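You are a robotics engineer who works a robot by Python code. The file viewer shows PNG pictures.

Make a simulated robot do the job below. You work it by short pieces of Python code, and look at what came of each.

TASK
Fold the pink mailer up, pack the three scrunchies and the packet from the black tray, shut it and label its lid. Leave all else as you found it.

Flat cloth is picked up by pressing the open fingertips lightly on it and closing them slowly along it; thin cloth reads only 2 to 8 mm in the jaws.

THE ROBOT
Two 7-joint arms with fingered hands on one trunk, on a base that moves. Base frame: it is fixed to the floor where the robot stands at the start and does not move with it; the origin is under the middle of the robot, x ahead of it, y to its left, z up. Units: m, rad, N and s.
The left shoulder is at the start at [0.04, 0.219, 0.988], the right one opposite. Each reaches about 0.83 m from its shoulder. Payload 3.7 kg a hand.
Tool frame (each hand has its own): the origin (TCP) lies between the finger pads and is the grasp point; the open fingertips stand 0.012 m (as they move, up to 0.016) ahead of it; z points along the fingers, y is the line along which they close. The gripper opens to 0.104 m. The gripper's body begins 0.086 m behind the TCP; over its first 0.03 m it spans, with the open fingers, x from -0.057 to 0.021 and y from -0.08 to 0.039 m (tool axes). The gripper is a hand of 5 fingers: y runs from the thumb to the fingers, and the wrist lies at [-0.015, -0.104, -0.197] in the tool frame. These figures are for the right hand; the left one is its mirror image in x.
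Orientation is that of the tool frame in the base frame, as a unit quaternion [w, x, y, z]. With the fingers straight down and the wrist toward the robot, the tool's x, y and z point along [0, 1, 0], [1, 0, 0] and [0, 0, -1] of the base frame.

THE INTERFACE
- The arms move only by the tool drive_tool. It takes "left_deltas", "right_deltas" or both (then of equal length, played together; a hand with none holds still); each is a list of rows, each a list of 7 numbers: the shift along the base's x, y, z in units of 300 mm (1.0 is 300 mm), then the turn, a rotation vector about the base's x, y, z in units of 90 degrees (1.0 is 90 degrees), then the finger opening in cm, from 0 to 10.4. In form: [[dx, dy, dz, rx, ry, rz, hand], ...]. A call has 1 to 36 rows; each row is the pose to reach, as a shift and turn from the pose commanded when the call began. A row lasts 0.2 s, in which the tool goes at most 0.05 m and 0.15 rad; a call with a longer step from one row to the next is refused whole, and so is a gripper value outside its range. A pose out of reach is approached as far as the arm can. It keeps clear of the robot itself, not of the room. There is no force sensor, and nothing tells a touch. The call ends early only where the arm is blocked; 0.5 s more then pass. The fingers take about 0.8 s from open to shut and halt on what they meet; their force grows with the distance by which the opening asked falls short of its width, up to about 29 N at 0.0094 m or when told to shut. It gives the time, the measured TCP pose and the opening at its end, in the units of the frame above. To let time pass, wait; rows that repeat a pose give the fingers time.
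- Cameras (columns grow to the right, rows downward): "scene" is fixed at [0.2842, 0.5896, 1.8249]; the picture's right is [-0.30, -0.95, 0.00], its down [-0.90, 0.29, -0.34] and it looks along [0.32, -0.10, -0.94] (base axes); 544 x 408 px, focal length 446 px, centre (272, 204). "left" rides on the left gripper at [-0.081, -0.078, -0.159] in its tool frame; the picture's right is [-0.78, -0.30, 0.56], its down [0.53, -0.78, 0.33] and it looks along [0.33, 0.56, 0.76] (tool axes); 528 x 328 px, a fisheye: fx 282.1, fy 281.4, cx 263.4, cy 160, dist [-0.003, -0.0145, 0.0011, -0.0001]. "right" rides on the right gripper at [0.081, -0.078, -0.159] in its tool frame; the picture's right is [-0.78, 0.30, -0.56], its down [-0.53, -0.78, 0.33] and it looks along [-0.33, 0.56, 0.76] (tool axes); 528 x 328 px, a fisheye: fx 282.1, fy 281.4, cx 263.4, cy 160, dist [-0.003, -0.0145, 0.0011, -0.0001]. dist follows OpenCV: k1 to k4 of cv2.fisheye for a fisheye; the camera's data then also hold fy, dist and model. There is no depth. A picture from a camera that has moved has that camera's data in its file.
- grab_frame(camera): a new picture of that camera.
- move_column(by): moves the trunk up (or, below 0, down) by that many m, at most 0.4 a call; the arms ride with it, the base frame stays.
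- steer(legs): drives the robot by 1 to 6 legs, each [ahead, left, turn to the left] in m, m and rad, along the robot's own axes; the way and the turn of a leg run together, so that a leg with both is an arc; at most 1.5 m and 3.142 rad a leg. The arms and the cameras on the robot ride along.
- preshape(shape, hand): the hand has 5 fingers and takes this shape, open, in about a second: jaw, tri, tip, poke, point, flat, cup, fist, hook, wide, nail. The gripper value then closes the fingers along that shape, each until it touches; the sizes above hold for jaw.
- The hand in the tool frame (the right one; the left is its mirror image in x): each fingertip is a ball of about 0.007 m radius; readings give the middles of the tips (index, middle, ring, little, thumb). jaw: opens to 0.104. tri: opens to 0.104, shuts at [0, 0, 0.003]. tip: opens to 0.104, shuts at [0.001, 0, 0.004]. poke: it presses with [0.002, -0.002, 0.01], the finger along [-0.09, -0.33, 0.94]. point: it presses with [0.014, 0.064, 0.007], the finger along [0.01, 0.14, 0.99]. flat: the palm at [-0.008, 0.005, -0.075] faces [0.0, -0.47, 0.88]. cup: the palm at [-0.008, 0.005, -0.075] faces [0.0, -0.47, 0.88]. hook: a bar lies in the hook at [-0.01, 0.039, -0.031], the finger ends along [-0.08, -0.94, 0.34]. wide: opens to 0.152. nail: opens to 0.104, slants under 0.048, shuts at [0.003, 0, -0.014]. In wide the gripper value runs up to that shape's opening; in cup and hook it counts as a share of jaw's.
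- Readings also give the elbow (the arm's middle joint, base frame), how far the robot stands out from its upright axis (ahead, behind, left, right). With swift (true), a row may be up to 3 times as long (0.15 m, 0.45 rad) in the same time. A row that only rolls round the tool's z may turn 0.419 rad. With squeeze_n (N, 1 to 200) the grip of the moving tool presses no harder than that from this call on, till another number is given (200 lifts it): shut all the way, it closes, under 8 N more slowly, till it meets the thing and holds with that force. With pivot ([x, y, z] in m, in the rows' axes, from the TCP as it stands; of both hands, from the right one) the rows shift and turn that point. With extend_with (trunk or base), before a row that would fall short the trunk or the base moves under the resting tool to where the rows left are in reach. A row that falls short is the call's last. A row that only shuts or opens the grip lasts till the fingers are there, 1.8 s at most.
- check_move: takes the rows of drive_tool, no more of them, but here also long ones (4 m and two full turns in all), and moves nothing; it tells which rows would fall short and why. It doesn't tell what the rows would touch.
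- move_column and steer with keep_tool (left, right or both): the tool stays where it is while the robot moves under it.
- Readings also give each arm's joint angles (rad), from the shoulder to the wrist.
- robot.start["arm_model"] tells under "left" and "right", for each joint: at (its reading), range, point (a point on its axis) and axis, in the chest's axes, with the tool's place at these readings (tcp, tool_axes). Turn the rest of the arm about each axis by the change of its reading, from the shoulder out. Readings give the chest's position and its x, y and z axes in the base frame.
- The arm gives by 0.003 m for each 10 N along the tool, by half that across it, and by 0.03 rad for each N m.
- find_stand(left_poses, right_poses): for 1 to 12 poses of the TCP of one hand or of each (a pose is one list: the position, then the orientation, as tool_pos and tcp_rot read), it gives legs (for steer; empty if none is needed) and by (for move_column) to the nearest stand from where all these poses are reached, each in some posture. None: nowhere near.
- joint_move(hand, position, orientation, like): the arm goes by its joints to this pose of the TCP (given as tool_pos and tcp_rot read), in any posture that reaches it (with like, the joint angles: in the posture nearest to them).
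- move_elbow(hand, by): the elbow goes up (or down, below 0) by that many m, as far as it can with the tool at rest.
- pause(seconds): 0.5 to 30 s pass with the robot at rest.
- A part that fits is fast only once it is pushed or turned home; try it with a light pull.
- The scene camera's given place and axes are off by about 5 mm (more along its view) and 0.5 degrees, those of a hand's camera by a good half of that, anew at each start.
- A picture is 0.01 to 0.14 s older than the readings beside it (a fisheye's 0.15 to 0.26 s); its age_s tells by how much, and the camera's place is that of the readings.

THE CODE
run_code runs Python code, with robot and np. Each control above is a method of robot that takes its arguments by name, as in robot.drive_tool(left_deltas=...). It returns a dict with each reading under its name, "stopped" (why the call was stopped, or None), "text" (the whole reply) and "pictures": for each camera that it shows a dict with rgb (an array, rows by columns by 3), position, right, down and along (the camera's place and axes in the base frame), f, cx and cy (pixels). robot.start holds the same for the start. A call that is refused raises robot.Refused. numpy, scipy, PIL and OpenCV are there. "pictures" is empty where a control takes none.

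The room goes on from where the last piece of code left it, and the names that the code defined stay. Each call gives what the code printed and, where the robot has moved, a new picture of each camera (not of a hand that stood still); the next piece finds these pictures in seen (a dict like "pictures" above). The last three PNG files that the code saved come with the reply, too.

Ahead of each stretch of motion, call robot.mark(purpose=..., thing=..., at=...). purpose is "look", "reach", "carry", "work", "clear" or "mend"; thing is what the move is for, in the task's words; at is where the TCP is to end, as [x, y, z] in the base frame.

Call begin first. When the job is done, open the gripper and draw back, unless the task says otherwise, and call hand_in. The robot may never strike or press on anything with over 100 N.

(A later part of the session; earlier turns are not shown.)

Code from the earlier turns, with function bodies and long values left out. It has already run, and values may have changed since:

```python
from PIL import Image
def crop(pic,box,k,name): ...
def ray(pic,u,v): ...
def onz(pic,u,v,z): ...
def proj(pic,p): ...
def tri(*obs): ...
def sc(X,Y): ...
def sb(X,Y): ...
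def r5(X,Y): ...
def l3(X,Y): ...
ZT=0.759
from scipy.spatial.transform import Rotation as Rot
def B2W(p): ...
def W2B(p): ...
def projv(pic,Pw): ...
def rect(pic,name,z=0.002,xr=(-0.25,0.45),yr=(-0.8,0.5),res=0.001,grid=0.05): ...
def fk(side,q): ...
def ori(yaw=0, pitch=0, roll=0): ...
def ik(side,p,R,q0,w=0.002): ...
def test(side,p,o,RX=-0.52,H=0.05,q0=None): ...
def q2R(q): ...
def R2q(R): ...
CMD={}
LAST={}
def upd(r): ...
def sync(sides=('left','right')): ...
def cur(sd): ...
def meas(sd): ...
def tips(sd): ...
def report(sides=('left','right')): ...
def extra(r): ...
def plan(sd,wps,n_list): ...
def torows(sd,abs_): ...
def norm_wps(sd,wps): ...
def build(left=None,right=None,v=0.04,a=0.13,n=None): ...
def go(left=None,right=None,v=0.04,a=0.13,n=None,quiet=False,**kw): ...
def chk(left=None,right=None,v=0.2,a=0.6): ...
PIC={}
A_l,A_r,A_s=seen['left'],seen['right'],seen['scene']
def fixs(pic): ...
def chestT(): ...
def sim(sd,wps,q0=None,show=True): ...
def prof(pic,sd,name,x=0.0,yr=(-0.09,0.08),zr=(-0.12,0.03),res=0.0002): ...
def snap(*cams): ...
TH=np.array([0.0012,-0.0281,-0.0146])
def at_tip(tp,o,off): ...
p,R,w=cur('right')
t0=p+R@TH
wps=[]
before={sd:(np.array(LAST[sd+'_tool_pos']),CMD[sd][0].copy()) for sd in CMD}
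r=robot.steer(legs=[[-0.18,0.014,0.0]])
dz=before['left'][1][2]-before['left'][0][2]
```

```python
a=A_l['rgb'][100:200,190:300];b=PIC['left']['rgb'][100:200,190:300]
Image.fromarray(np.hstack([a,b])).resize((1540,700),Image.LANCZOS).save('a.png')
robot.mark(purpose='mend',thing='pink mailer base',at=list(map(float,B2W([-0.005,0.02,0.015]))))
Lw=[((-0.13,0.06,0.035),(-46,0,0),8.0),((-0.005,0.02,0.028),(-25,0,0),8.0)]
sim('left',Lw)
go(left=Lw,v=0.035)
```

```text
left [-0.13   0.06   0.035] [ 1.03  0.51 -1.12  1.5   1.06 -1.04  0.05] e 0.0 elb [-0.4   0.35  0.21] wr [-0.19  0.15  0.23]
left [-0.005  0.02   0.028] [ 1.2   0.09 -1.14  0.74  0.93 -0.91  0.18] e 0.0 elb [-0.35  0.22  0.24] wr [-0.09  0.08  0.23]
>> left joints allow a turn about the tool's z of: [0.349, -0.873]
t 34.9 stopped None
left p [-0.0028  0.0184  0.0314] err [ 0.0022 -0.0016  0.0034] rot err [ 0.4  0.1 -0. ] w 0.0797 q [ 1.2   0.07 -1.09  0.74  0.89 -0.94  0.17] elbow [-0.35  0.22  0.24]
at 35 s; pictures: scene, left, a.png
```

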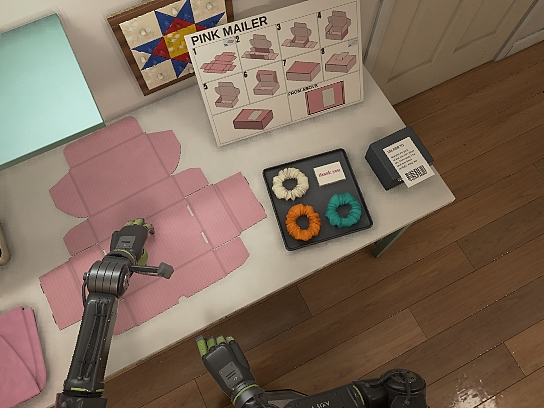

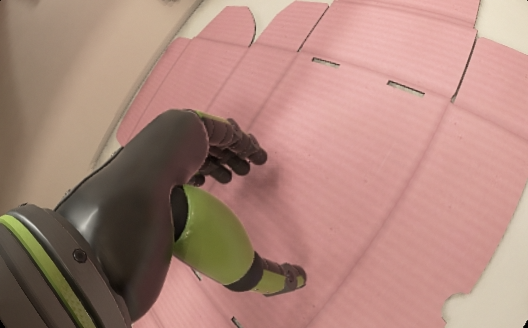

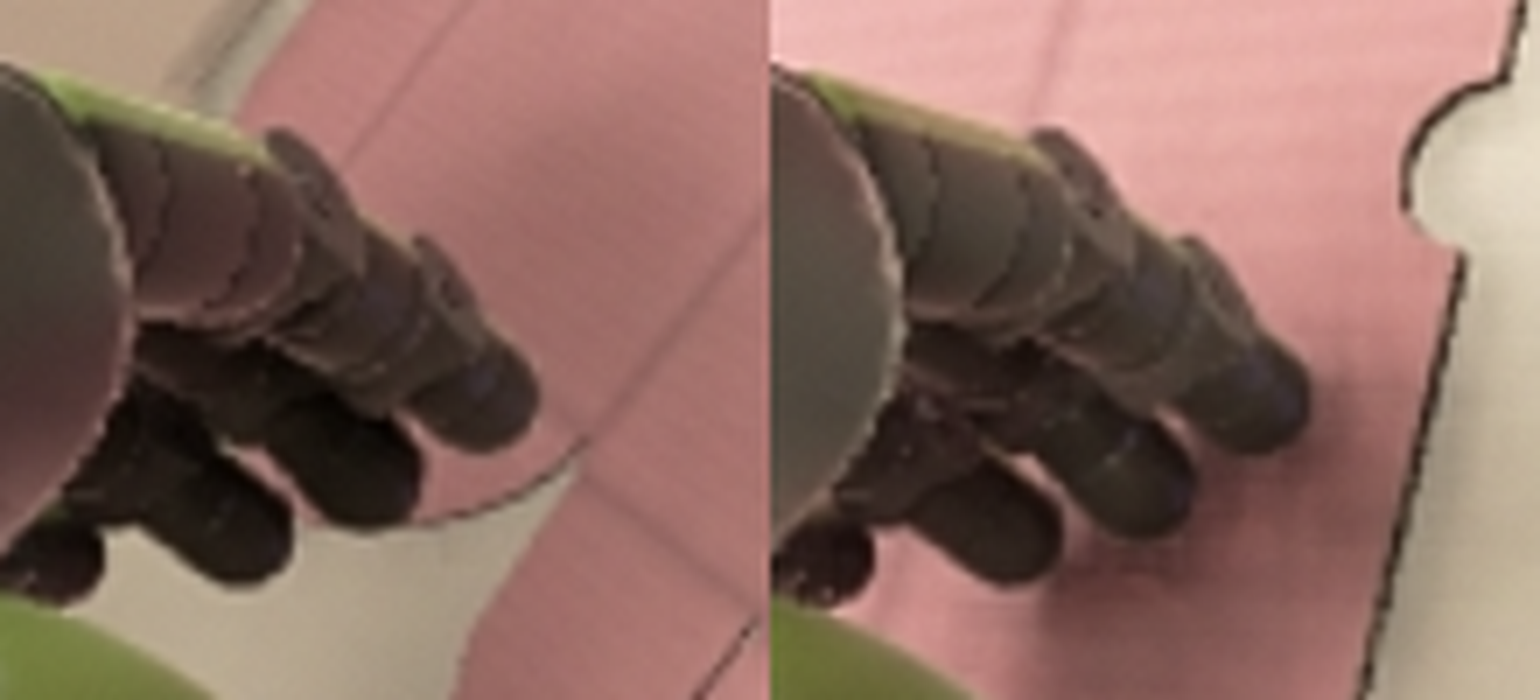

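```python
sync(('left',))
robot.mark(purpose='work',thing='pink mailer (slide it to the table edge)',at=list(map(float,B2W([-0.19,0.03,0.015]))))
go(left=[((-0.005,0.02,0.0095),None,None),((-0.045,0.023,0.0095),(-26,0,0),None)],v=0.01)
print(tips('left'),LAST['left_fingertips'])
snap('scene','left')
rect(PIC['scene'],'b.png',z=0.003,xr=(-0.4,0.25),yr=(-0.35,0.35),res=0.0006)
```

```text
>> left joints allow a turn about the tool's z of: [0.698, -1.396]
t 37.0 stopped None
left p [-0.0451  0.0232  0.0159] err [-0.0001  0.0002  0.0064] rot err [-0.1 -0.5  0.2] w 0.0845 q [ 1.1   0.22 -1.14  1.07  0.81 -0.98  0.35] elbow [-0.36  0.26  0.21]
[[-0.0055 -0.0025  0.012 ]
 [ 0.0017  0.0132  0.0117]
 [ 0.0096  0.0263  0.0161]
 [ 0.0174  0.0405  0.0313]
 [-0.0891  0.0439  0.0116]] [[-0.0059, 0.0468, 0.0043], [0.0113, 0.0465, 0.0046], [0.0266, 0.0479, 0.0002], [0.0428, 0.0489, -0.0149], [-0.0005, -0.0487, 0.0039]]
at 37 s; pictures: scene, left, b.png
```

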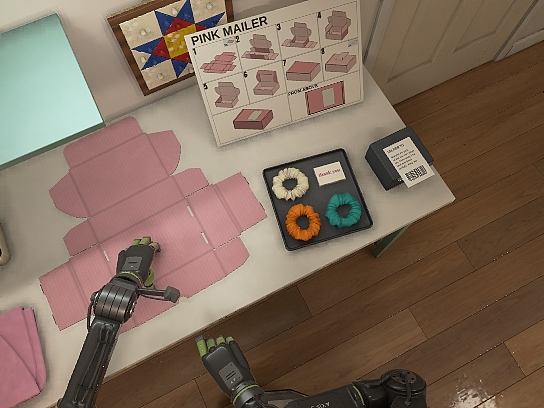

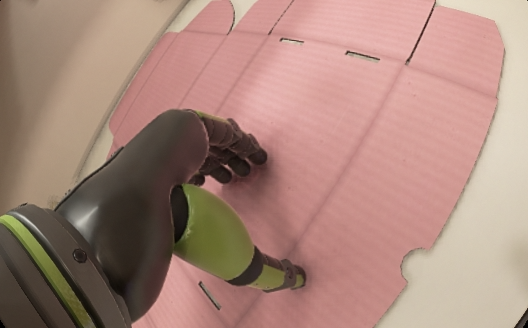

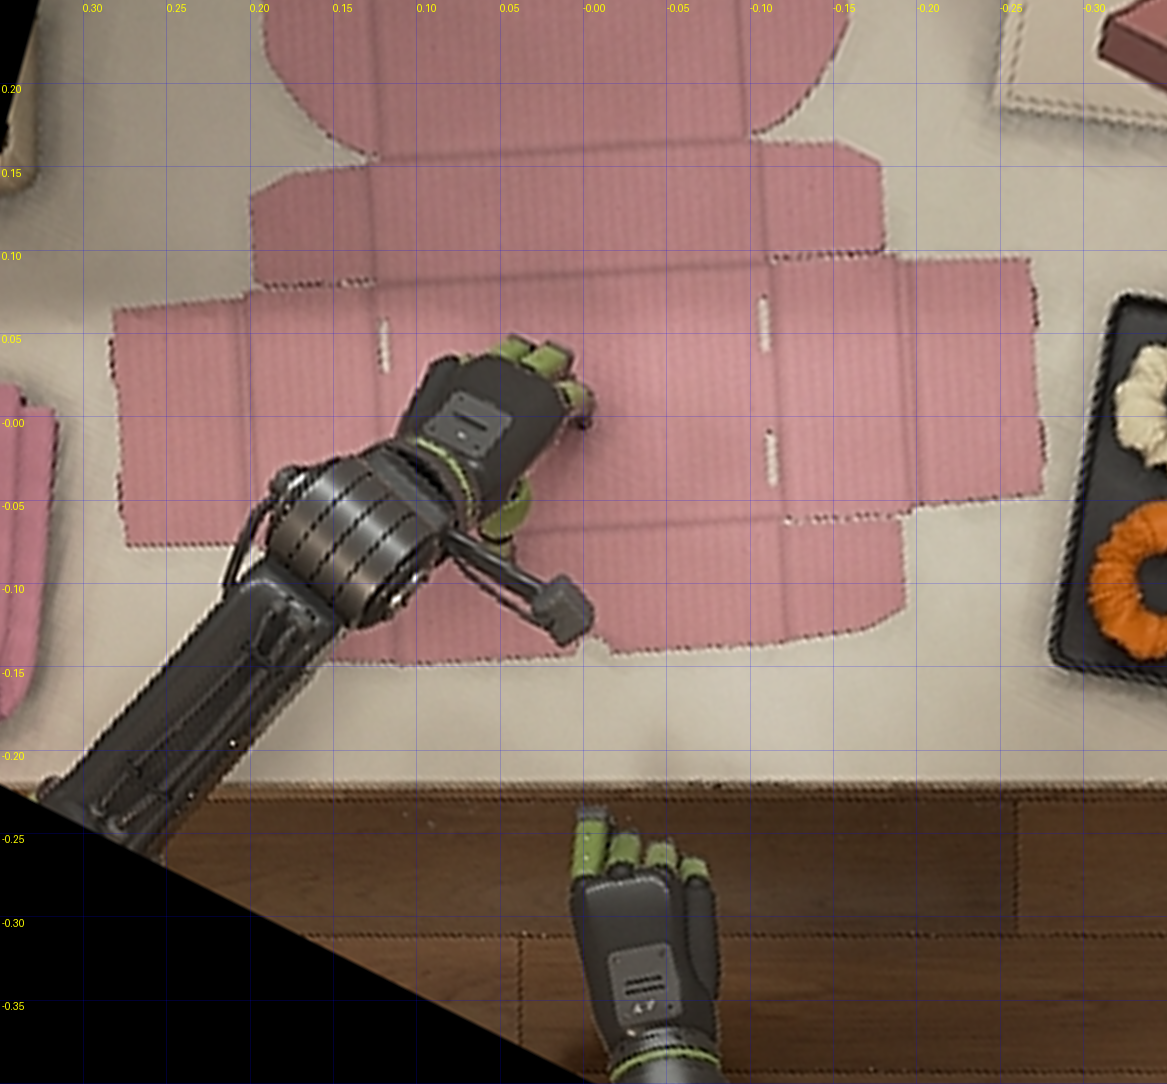

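```python
robot.mark(purpose='reach',thing='pink mailer side flaps (rear edges)',at=list(map(float,B2W([0.04,0.235,0.012]))))
Lw=[((-0.045,0.05,0.04),(-22,0,0),8.0),((-0.04,0.235,0.04),(0,-4,0),8.0)]
Rw=[((-0.24,-0.06,0.05),(8,20,0),5.0),((-0.014,-0.222,0.04),(0,-4,0),8.0)]
sim('left',Lw);sim('right',Rw)
go(left=Lw,right=Rw,v=0.045)
r=robot.steer(legs=[[0.08,0.0,0.0]]);upd(r);extra(r);print(r['stopped'],W2B([*LAST['robot x, y, heading'][:2],0]))
sync();report();print(tips('left'));print(tips('right')[[0,4]])
snap('scene','left','right')
```

```text
left [-0.045  0.05   0.04 ] [ 1.12  0.29 -1.12  1.16  0.81 -1.06  0.41] e 0.0 elb [-0.36  0.29  0.22] wr [-0.14  0.1   0.24]
left [-0.04   0.235  0.04 ] [ 1.09  0.58 -1.03  1.19  0.82 -1.14  0.54] e 0.0 elb [-0.4   0.37  0.23] wr [-0.13  0.25  0.24]
right [-0.24 -0.06  0.05] [ 0.47  0.47 -0.98  2.2  -0.14 -1.45  0.96] e 0.0 elb [-0.5  -0.35  0.09] wr [-0.4 -0.1  0.2]
right [-0.014 -0.222  0.04 ] [ 0.99  0.33 -0.63  1.03  0.53 -1.24  0.33] e 0.0001 elb [-0.38 -0.32  0.19] wr [-0.1  -0.24  0.24]
>> left joints allow a turn about the tool's z of: [1.047, -1.396]
>> right joints allow a turn about the tool's z of: [1.222, -0.873]
t 40.1 stopped None
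left p [-0.0403  0.2368  0.0405] err [-0.0003  0.0018  0.0005] rot err [-0.3 -0.2  0.1] w 0.0801 q [ 1.08  0.58 -1.02  1.21  0.81 -1.15  0.55] elbow [-0.4   0.37  0.23]
right p [-0.0147 -0.2228  0.0373] err [-0.0007 -0.0008 -0.0027] rot err [ 0.1 -0.1  0.1] w 0.08 q [ 1.01  0.38 -0.72  1.04  0.6  -1.22  0.38] elbow [-0.38 -0.33  0.2 ]
None [-0.6037 -0.0056 -0.759 ]
t 41.8 stopped None
left p [0.0394 0.2378 0.04  ] err [0. 0. 0.] rot err [0. 0. 0.] w 0.0802 q [ 1.08  0.58 -1.02  1.22  0.81 -1.16  0.55] elbow [-0.32  0.38  0.23]
right p [ 0.0673 -0.222   0.038 ] err [0. 0. 0.] rot err [0. 0. 0.] w 0.0801 q [ 1.01  0.38 -0.72  1.04  0.6  -1.22  0.38] elbow [-0.31 -0.33  0.2 ]
[[ 0.0858  0.2319  0.0325]
 [ 0.0854  0.2491  0.0322]
 [ 0.0871  0.2644  0.0364]
 [ 0.0891  0.2807  0.0514]
 [-0.0098  0.238   0.0403]]
[[ 0.1141 -0.2217  0.0305]
 [ 0.0192 -0.2221  0.0378]]
at 42 s; pictures: scene, right, left
```

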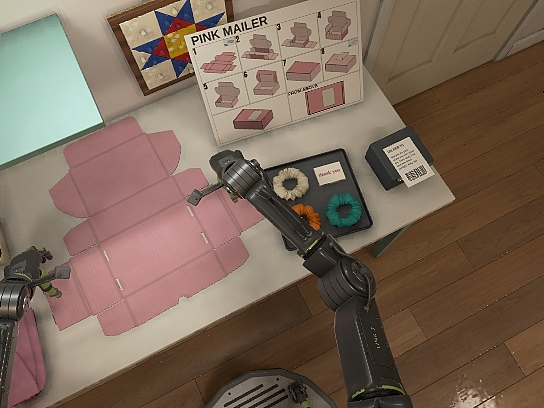

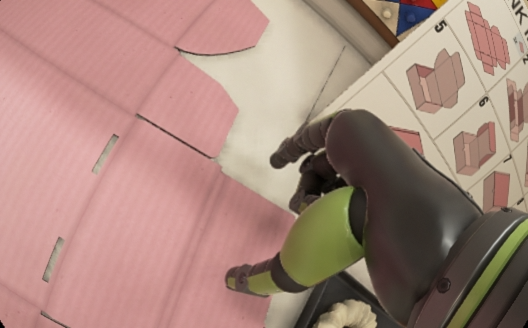

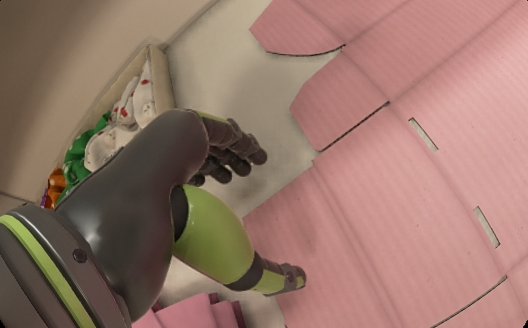

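```python
robot.mark(purpose='work',thing='pink mailer (slide it to the table edge)',at=list(map(float,B2W([-0.144,-0.222,0.015]))))
go(left=[((0.037,0.237,0.015),None,None),((0.015,0.237,0.015),None,None),((-0.04,0.238,0.015),None,None)],
   right=[((0.064,-0.222,0.015),None,None),((0.015,-0.222,0.015),None,None),((-0.04,-0.221,0.015),None,None)],v=[0.012,0.015,0.02])
print(tips('left')[:,2],tips('right')[[0,4],2])
snap('scene')
rect(PIC['scene'],'b.png',z=0.003,xr=(-0.4,0.25),yr=(-0.35,0.35),res=0.0006)
```

```text
>> left joints allow a turn about the tool's z of: [1.745, -2.094]
>> right joints allow a turn about the tool's z of: [1.222, -1.92]
t 44.3 stopped None
left p [-0.0391  0.2391  0.0149] err [ 0.0009  0.0011 -0.0001] rot err [ 0.1 -0.3  0.1] w 0.079 q [ 0.9   0.77 -1.    1.6   0.72 -1.2   0.74] elbow [-0.37  0.42  0.21]
right p [-0.04   -0.2205  0.0167] err [0.     0.0005 0.0017] rot err [-0.  -0.2  0. ] w 0.0806 q [ 0.72  0.59 -0.69  1.61  0.55 -1.36  0.6 ] elbow [-0.37 -0.39  0.15]
[0.0077 0.0074 0.0117 0.0267 0.0149] [0.0094 0.0164]
at 44 s; pictures: scene, right, left, b.png
```

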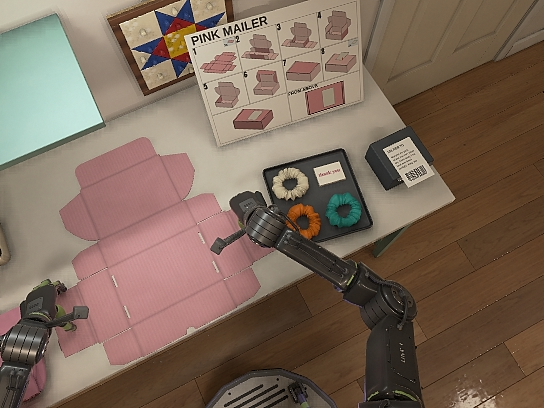

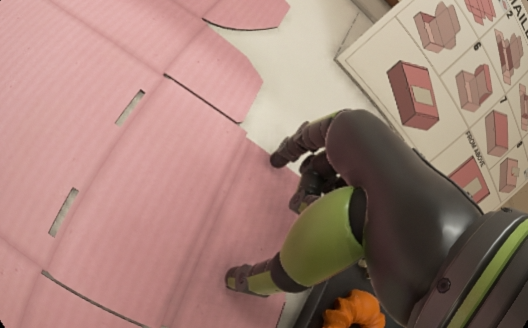

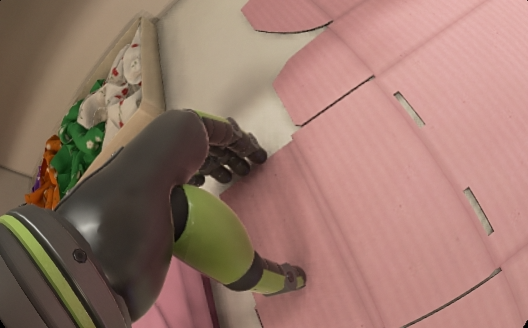

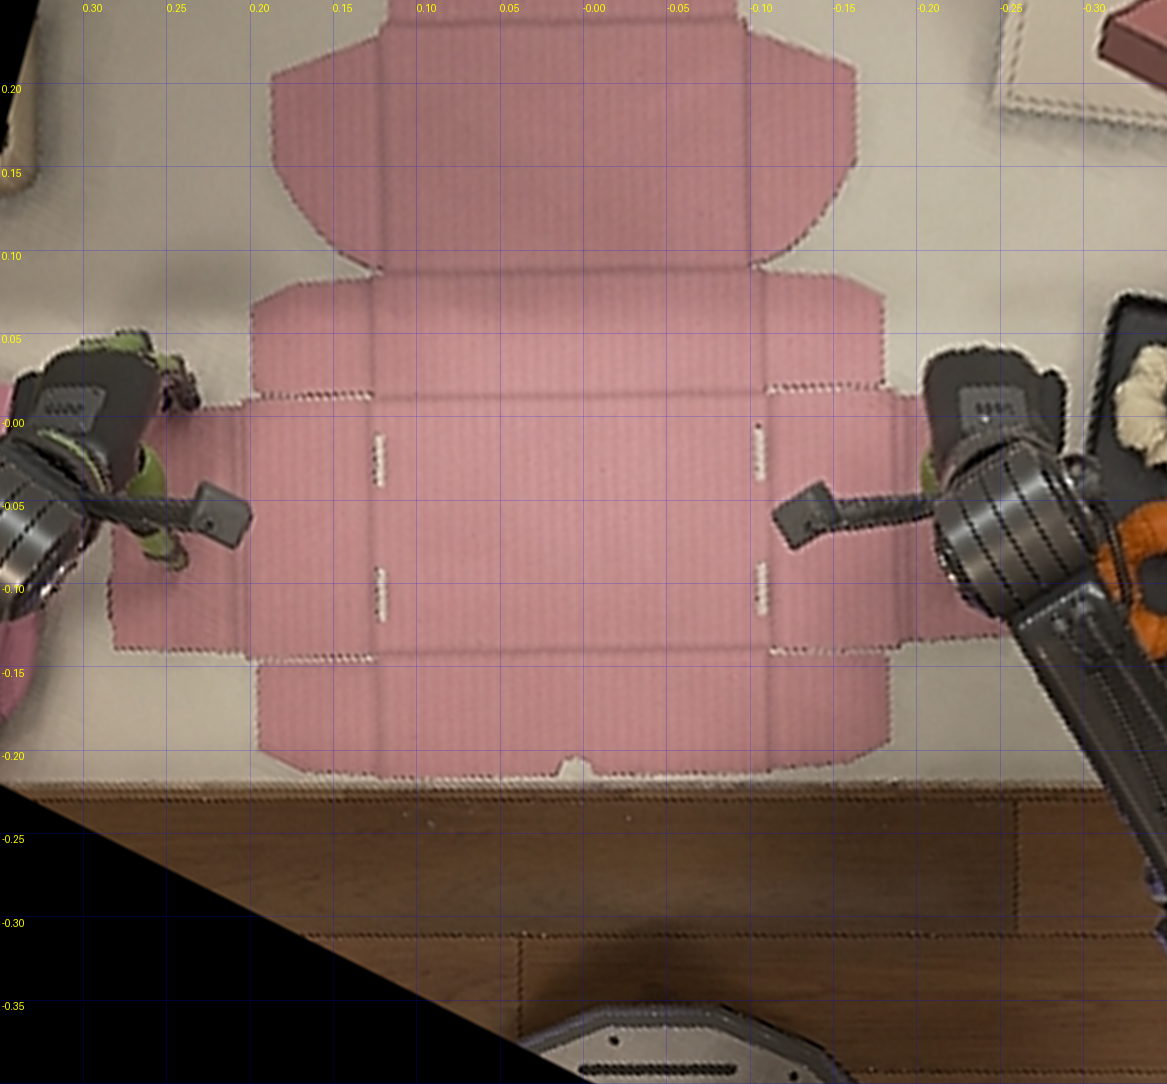

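```python
snap('left','right')
rect(PIC['right'],'a.png',z=0.002,xr=(-0.16,0.06),yr=(-0.3,-0.08),res=0.00025,grid=0.01)
rect(PIC['left'],'b.png',z=0.002,xr=(-0.16,0.06),yr=(0.08,0.3),res=0.00025,grid=0.01)
print(tips('left'),tips('right'))
```

```text
[[ 0.0074  0.2333  0.0077]
 [ 0.007   0.2505  0.0074]
 [ 0.0086  0.2658  0.0117]
 [ 0.0105  0.282   0.0267]
 [-0.0883  0.2392  0.0149]] [[ 0.0068 -0.2201  0.0094]
 [-0.0416 -0.2293  0.0636]
 [-0.0436 -0.2458  0.0715]
 [-0.0439 -0.2577  0.0783]
 [-0.0881 -0.2206  0.0164]]
at 44 s; pictures: a.png, b.png
```

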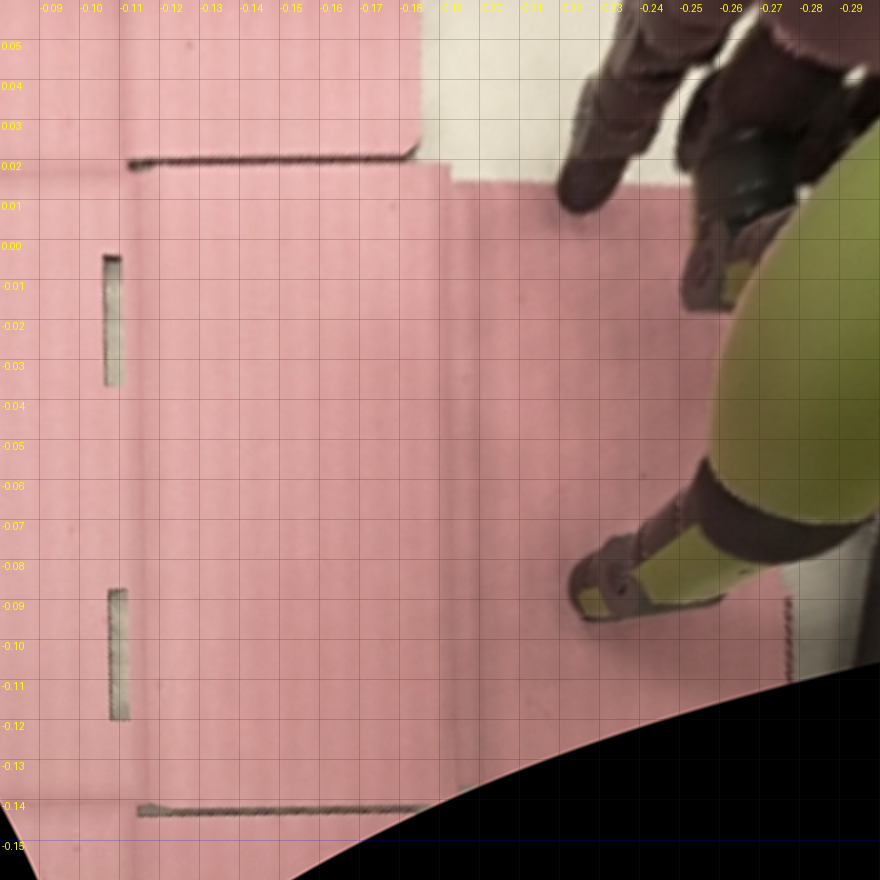

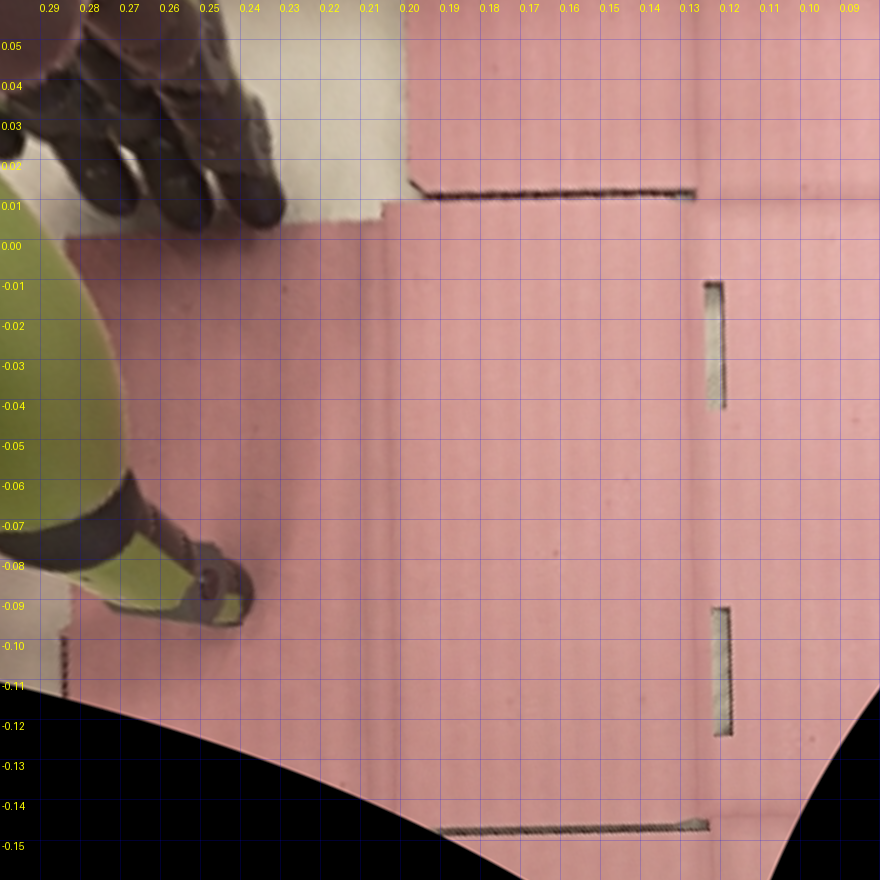

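```python
go(left=[None,None,None,((-0.044,0.238,0.0135),None,None),((-0.146,0.240,0.0135),None,None)],
   right=[((-0.034,-0.221,0.021),None,None),((-0.021,-0.221,0.02),None,None),((-0.021,-0.221,0.0125),None,None),((-0.044,-0.221,0.0125),None,None),((-0.146,-0.219,0.0125),None,None)],v=[0.015,0.015,0.008,0.008,0.013])
print(tips('left')[:,2],tips('right')[[0,4],2])
snap('scene','left','right')
rect(PIC['scene'],'b.png',z=0.002,xr=(-0.4,0.25),yr=(-0.35,0.35),res=0.0006)
```

```text
>> left joints allow a turn about the tool's z of: [3.665, -2.094]
>> right joints allow a turn about the tool's z of: [0.873, -3.665]
t 47.6 stopped None
left p [-0.1456  0.2399  0.0154] err [ 0.0004 -0.0001  0.0019] rot err [-0.1 -0.6  0. ] w 0.0793 q [ 0.73  1.   -1.    2.04  0.65 -1.25  0.97] elbow [-0.43  0.48  0.21]
right p [-0.148  -0.2191  0.0157] err [-0.002  -0.0001  0.0032] rot err [-0.  -0.5  0. ] w 0.0773 q [ 0.48  0.77 -0.65  2.05  0.51 -1.45  0.8 ] elbow [-0.44 -0.43  0.14]
[0.0084 0.008  0.0123 0.0272 0.0152] [0.0086 0.0151]
at 48 s; pictures: scene, right, left, b.png
```

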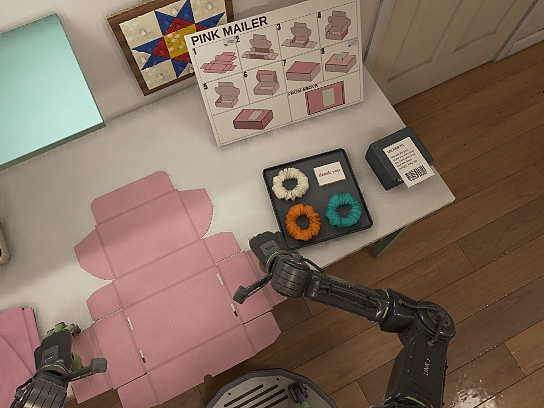

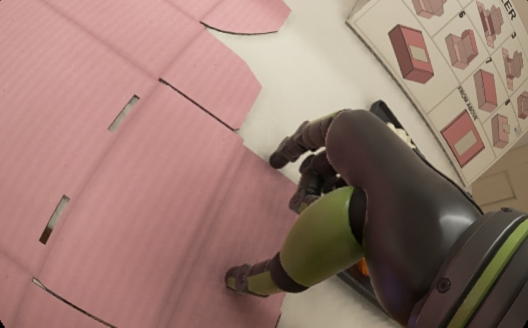

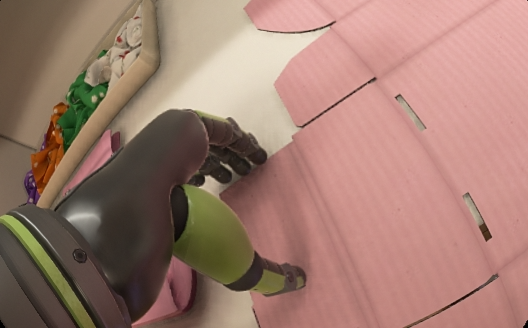

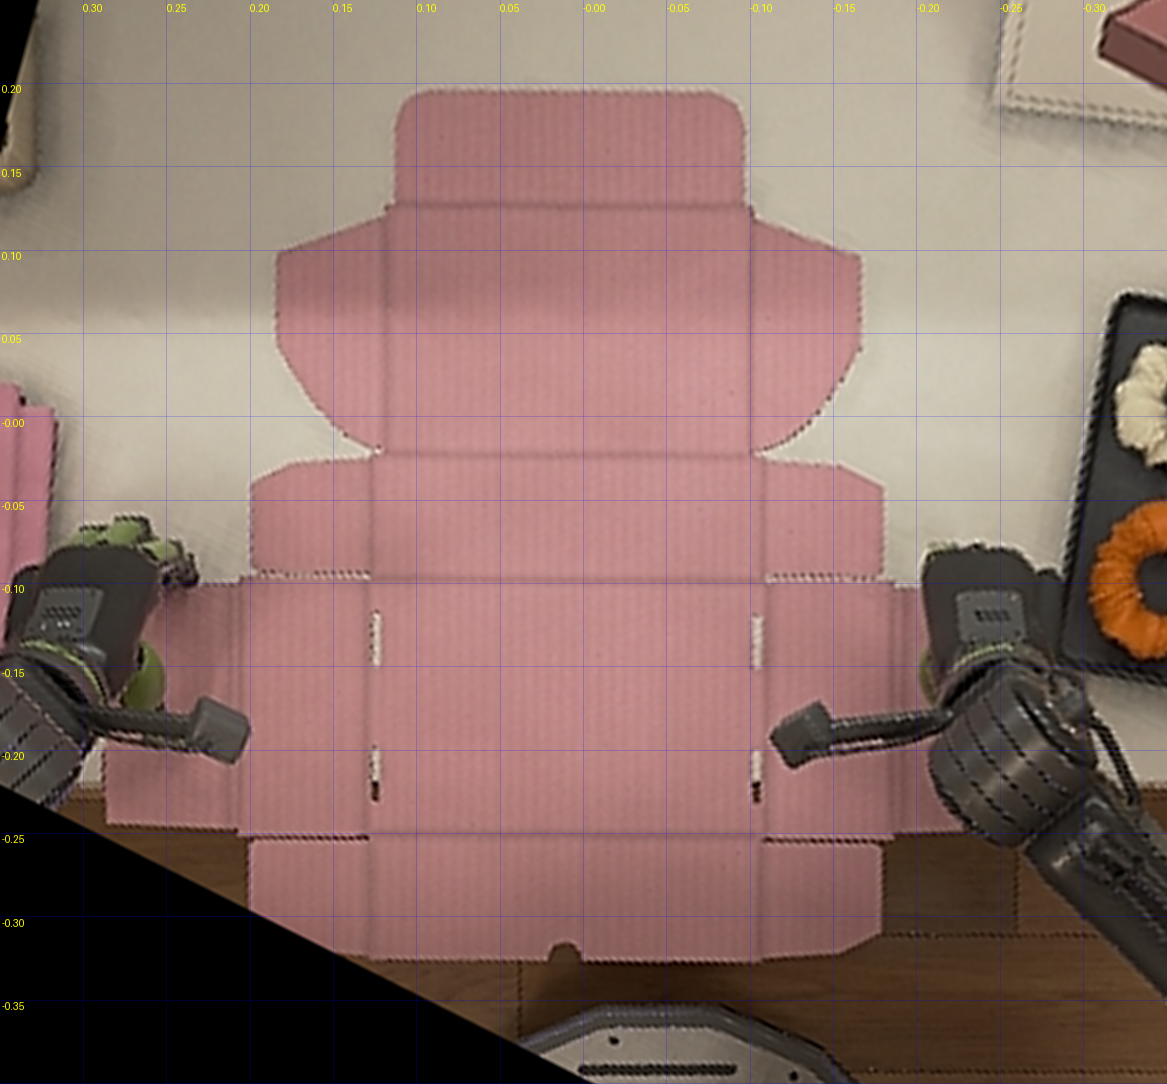

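```python
BC=np.array([-0.1745,0.0105,0.0])
def b(x,y,z): return BC+np.array([x,y,z])
robot.mark(purpose='reach',thing='pink mailer base and back wall',at=list(map(float,B2W(b(-0.024,0.02,0.013)))))
Lw=[((-0.146,0.225,0.045),(0,-2,0),7.5),(b(-0.01,0.12,0.05),(0,0,0),7.0),(b(-0.024,0.02,0.024),(0,0,0),6.5)]
Rw=[((-0.14,-0.22,0.06),(10,0,0),8.5),((-0.10,-0.25,0.09),(48,0,0),9.0),((-0.05,-0.28,0.08),(85,3,0),9.8)]
sim('left',Lw);sim('right',Rw)
go(left=Lw,right=Rw,v=0.04,a=0.145)
r=robot.preshape(shape='flat',hand='right');upd(r);extra(r);print(LAST['right_fingertips'],LAST['right_width']);report()
print(tips('right'));print(tips('left'))
snap('scene','left','right')
```

```text
left [-0.146  0.225  0.045] [ 0.78  0.98 -0.98  2.1   0.66 -1.34  1.  ] e 0.0 elb [-0.42  0.47  0.22] wr [-0.24  0.24  0.25]
left [-0.184  0.131  0.05 ] [ 0.79  0.74 -1.08  2.24  0.46 -1.62  1.2 ] e 0.0 elb [-0.38  0.42  0.18] wr [-0.29  0.15  0.25]
left [-0.198  0.03   0.024] [ 0.8   0.41 -1.23  2.11  0.28 -1.76  1.3 ] e 0.0 elb [-0.35  0.33  0.14] wr [-0.3   0.05  0.22]
right [-0.14 -0.22  0.06] [ 0.54  0.84 -0.61  2.1   0.66 -1.41  0.64] e 0.0 elb [-0.44 -0.45  0.17] wr [-0.24 -0.25  0.26]
right [-0.1  -0.25  0.09] [ 0.68  0.81 -0.46  1.73  1.24 -1.36 -0.34] e 0.0 elb [-0.41 -0.45  0.18] wr [-0.16 -0.34  0.29]
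right [-0.05 -0.28  0.08] [ 0.98  0.6  -0.5   1.02  1.46 -1.68 -1.31] e 0.0001 elb [-0.33 -0.39  0.21] wr [-0.05 -0.4   0.27]
>> left joints allow a turn about the tool's z of: [4.363, -0.349]
>> right joints allow a turn about the tool's z of: [4.189, -0.698]
t 51.1 stopped None
left p [-0.1978  0.0306  0.0253] err [0.0007 0.0001 0.0013] rot err [0.1 0.2 0.2] w 0.0662 q [ 0.8   0.4  -1.23  2.11  0.28 -1.77  1.31] elbow [-0.35  0.32  0.14]
right p [-0.0503 -0.2797  0.081 ] err [-0.0003  0.0003  0.001 ] rot err [ 0.2 -0.1 -0.1] w 0.0962 q [ 1.02  0.66 -0.65  1.02  1.59 -1.61 -1.31] elbow [-0.34 -0.41  0.23]
[[0.0116, 0.0968, -0.0257], [-0.0112, 0.099, -0.013], [-0.0354, 0.0893, -0.0163], [-0.0567, 0.0669, -0.0279], [0.0485, 0.0521, -0.0453]] 0.0001
t 52.0 stopped None
left p [-0.1993  0.0288  0.0246] err [-0.0008 -0.0017  0.0006] rot err [0.1 0.2 0.1] w 0.0662 q [ 0.8   0.4  -1.23  2.1   0.28 -1.77  1.31] elbow [-0.35  0.32  0.14]
right p [-0.0503 -0.2797  0.081 ] err [-0.0003  0.0003  0.001 ] rot err [ 0.2 -0.1 -0.1] w 0.0001 q [ 1.02  0.66 -0.65  1.02  1.59 -1.61 -1.31] elbow [-0.34 -0.41  0.23]
[[-0.0534 -0.1838  0.1121]
 [-0.0305 -0.1829  0.0995]
 [-0.0072 -0.1949  0.1023]
 [ 0.0119 -0.2197  0.1127]
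 [-0.0943 -0.2261  0.129 ]]
[[-0.1595  0.0235  0.0203]
 [-0.1588  0.0396  0.0202]
 [-0.1591  0.0559  0.024 ]
 [-0.1567  0.0708  0.0367]
 [-0.2398  0.0286  0.0217]]
at 52 s; pictures: scene, right, left
```

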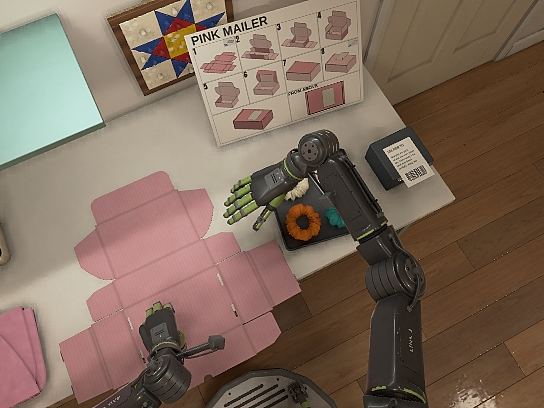

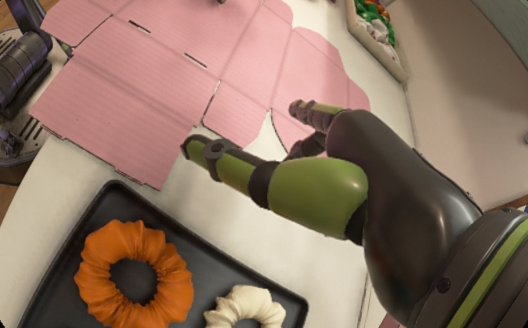

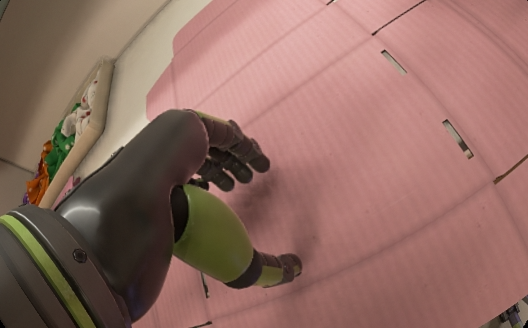

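```python
FI=np.array([0.0116,0.0968,-0.0257]);FM=np.array([-0.0112,0.099,-0.013])
CMD['right'][2]=10.4
robot.mark(purpose='work',thing='pink mailer (rock its rear up)',at=list(map(float,B2W(b(-0.027,0.02,0.016)))))
pL=np.array([-0.1985,0.030,0.0115]);piv=np.array([-0.220,0.030,0.001])
def rock(deg,pl=None):
    pl=pL if pl is None else pl
    Rr_=Rot.from_euler('y',-deg,degrees=True).as_matrix()
    return (piv+Rr_@(pl-piv),(0,deg,0),None)
oP=(80,2,-18)
e1=(at_tip(b(0.20,-0.215,0.055),oP,FI),oP,None)
e2=(at_tip(b(0.215,-0.205,0.03),oP,FI),oP,None)
sim('right',[e1,e2,(at_tip(b(0.235,-0.14,0.014),oP,FI),oP,None)])
sim('left',[rock(0),rock(14)])
print([ (e2[0]+ori(*oP)@np.array(t)-BC).round(3) for t in LAST['right_fingertips']])
```

```text
right [ 0.029 -0.302  0.031] [ 0.99  0.59 -0.64  0.85  1.48 -1.27 -1.58] e 0.0 elb [-0.33 -0.39  0.21] wr [-0.04 -0.4   0.22]
right [ 0.044 -0.292  0.006] [ 1.03  0.5  -0.65  0.68  1.47 -1.23 -1.68] e 0.0 elb [-0.31 -0.37  0.21] wr [-0.02 -0.39  0.19]
right [ 0.064 -0.227 -0.01 ] [ 1.07  0.36 -0.69  0.57  1.43 -1.14 -1.66] e 0.0 elb [-0.29 -0.32  0.21] wr [-0.   -0.33  0.18]
left [-0.198  0.03   0.011] [ 0.78  0.42 -1.25  2.09  0.26 -1.72  1.31] e 0.0 elb [-0.35  0.33  0.14] wr [-0.3   0.05  0.21]
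left [-0.202  0.03   0.016] [ 0.74  0.45 -1.39  2.18 -0.08 -1.71  1.4 ] e 0.0 elb [-0.37  0.33  0.13] wr [-0.35  0.05  0.18]
[array([ 0.215, -0.205,  0.03 ]), array([ 0.241, -0.207,  0.025]), array([ 0.261, -0.22 ,  0.035]), array([ 0.273, -0.246,  0.052]), array([ 0.167, -0.243,  0.036])]
at 52 s; pictures: none, as the robot has not moved
```

```python
go(left=[rock(0),rock(5),rock(10),rock(15)],right=[e1,e2,None,None],v=[0.04,0.02,0.02,0.02],n=[3,2,2,2])
print(tips('left'));print(tips('right')-BC)
snap('scene','left','right')
crop(PIC['right'],(60,0,400,240),4,'a.png')
```

```text
>> left joints allow a turn about the tool's z of: [5.061, -0.873]
>> right joints allow a turn about the tool's z of: [3.491, -0.175]
t 54.3 stopped None
left p [-0.2016  0.0299  0.0211] err [ 0.0003 -0.0001  0.0044] rot err [-0.   0.3 -0.2] w 0.0655 q [ 0.75  0.44 -1.4   2.18 -0.08 -1.72  1.4 ] elbow [-0.36  0.33  0.13]
right p [ 0.0424 -0.2913  0.0062] err [-0.0012  0.0011  0.0003] rot err [ 0.1 -0.1  0.1] w 0.0001 q [ 1.03  0.5  -0.62  0.67  1.46 -1.24 -1.69] elbow [-0.31 -0.36  0.22]
[[-0.1621  0.0243  0.0272]
 [-0.1613  0.0404  0.0272]
 [-0.1625  0.0567  0.0308]
 [-0.1634  0.0716  0.0437]
 [-0.24    0.0299  0.0078]]
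[[ 0.2138 -0.2041  0.0291]
 [ 0.2376 -0.1992  0.0319]
 [ 0.2552 -0.2095  0.0422]
 [ 0.2685 -0.2363  0.0594]
 [ 0.1743 -0.2382  0.0399]]
at 54 s; pictures: scene, right, left, a.png
```

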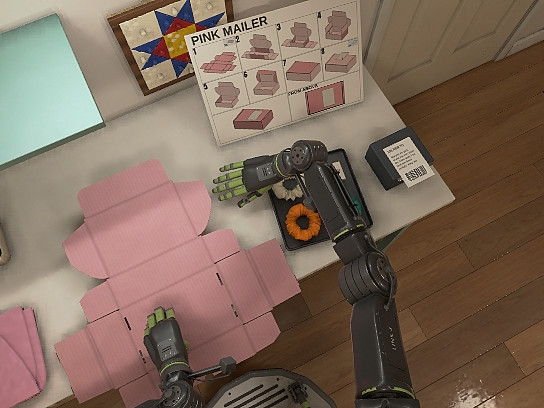

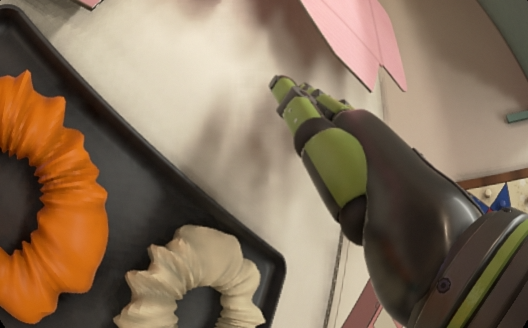

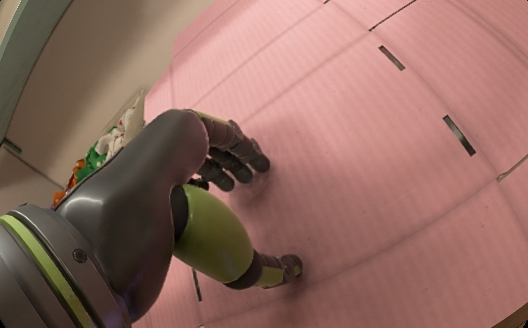

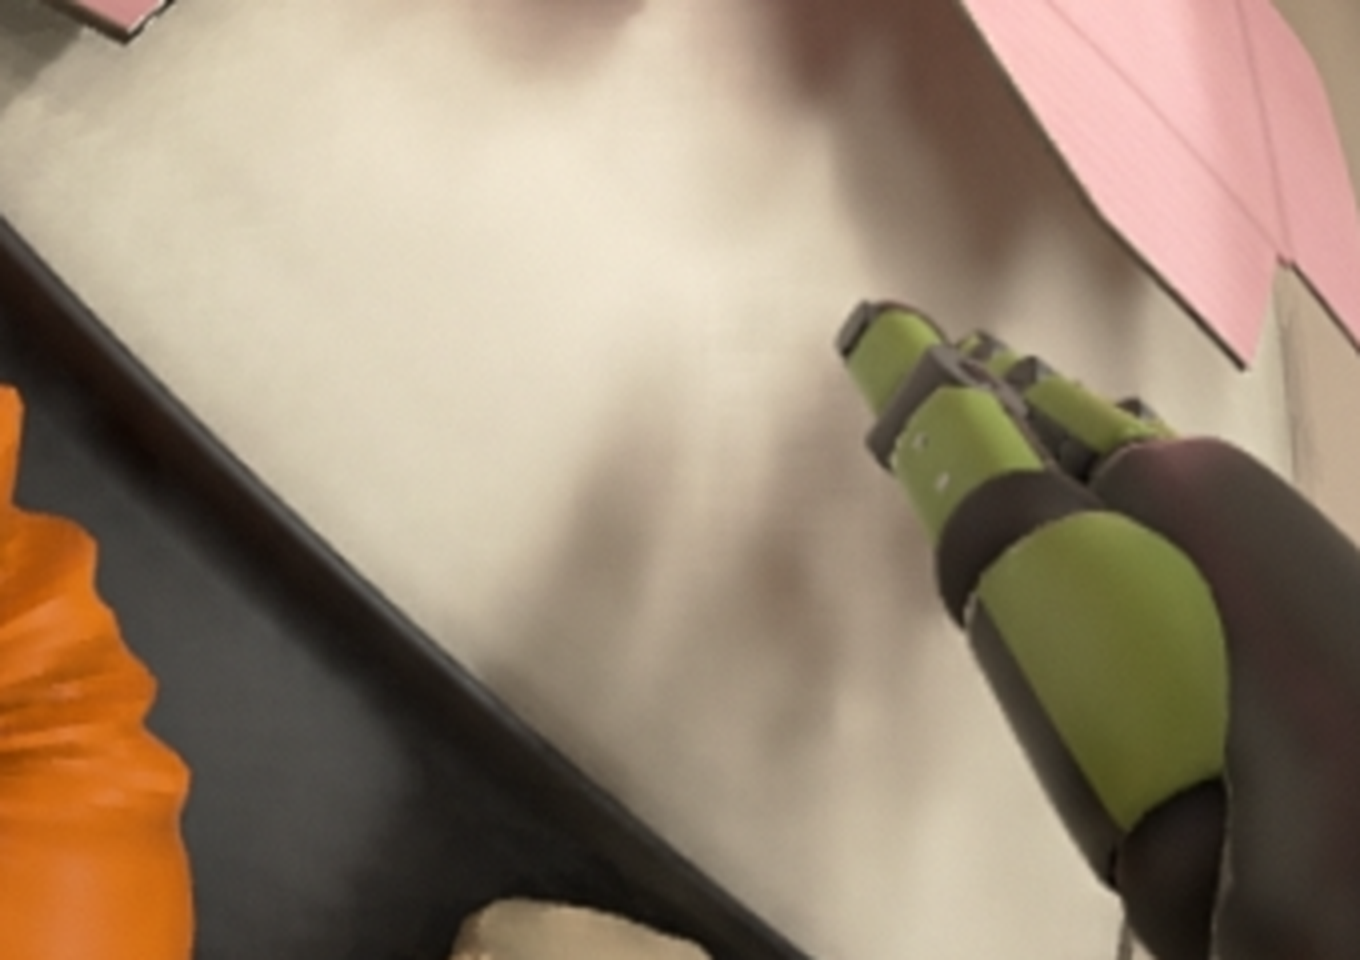

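```python
print(LAST['right_fingertips'])
FT=np.array(LAST['right_fingertips']);FTH=FT[4]
crop(PIC['scene'],(40,150,320,408),5,'b.png')
print(W2B(tri((PIC['scene'],204.5,182),(PIC['right'],60+1245/4,370/4))[0])-BC,W2B(tri((PIC['scene'],211.5,201),(PIC['right'],60+1100/4,215/4))[0])-BC)
oP=(80,18,-5)
def arcB(th,r=0.165,y=-0.122,off=0.009):
    t=np.radians(th);return b(0.0765+r*np.cos(t)+off*np.sin(t),y,0.001+r*np.sin(t)-off*np.cos(t))
wps=[(at_tip(b(0.235,-0.215,0.035),(80,10,-10),FTH),(80,10,-10),None),(at_tip(b(0.235,-0.16,0.036),oP,FTH),oP,None)]+[(at_tip(arcB(t),oP,FTH),oP,None) for t in (18,45,75,110)]
sim('right',wps)
for w_ in wps[:3]:
    print([ (w_[0]+ori(*w_[1])@np.array(t)-BC).round(3).tolist() for t in list(FT)+[(0.081,-0.078,-0.159),(0,-0.08,-0.1),(0.0,-0.052,-0.08)]])
```

```text
[[0.0117, 0.0967, -0.0244], [-0.0106, 0.1054, -0.0197], [-0.032, 0.0984, -0.0238], [-0.0542, 0.0747, -0.0356], [0.0398, 0.057, -0.0464]]
[ 0.256  -0.1817  0.0739] [ 0.2079 -0.1765  0.062 ]
right [ 0.1   -0.26  -0.013] [ 1.22  0.28 -0.62  0.13  1.55 -1.17 -1.92] e 0.0415 elb [-0.27 -0.3   0.26] wr [ 0.   -0.37  0.17]
right [ 0.098 -0.197 -0.022] [ 1.19  0.21 -0.58  0.13  1.63 -1.17 -1.88] e 0.0483 elb [-0.27 -0.28  0.24] wr [ 0.   -0.33  0.15]
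right [ 0.099 -0.159 -0.015] [ 1.2   0.16 -0.61  0.13  1.65 -1.15 -1.84] e 0.0435 elb [-0.26 -0.26  0.25] wr [ 0.01 -0.3   0.15]
right [ 0.062 -0.159  0.053] [ 1.3   0.18 -0.63  0.13  1.64 -1.34 -1.75] e 0.0071 elb [-0.26 -0.27  0.28] wr [ 0.03 -0.31  0.21]
right [-0.009 -0.159  0.1  ] [ 0.98  0.51 -0.62  1.08  1.65 -1.34 -1.21] e 0.0001 elb [-0.32 -0.37  0.2 ] wr [-0.04 -0.32  0.26]
right [-0.109 -0.159  0.101] [ 0.72  0.73 -0.55  1.63  1.67 -1.25 -0.97] e 0.0 elb [-0.39 -0.43  0.17] wr [-0.13 -0.32  0.26]
[[0.272, -0.178, 0.025], [0.296, -0.173, 0.026], [0.315, -0.184, 0.033], [0.331, -0.212, 0.044], [0.235, -0.215, 0.035], [0.154, -0.356, 0.114], [0.244, -0.363, 0.07], [0.252, -0.333, 0.056]]
[[0.271, -0.121, 0.03], [0.295, -0.115, 0.03], [0.314, -0.127, 0.034], [0.331, -0.156, 0.039], [0.235, -0.16, 0.036], [0.161, -0.313, 0.098], [0.248, -0.311, 0.048], [0.254, -0.279, 0.038]]
[[0.272, -0.083, 0.037], [0.296, -0.077, 0.037], [0.315, -0.089, 0.041], [0.332, -0.118, 0.047], [0.236, -0.122, 0.043], [0.162, -0.275, 0.105], [0.249, -0.273, 0.056], [0.256, -0.241, 0.045]]
at 54 s; pictures: b.png
```

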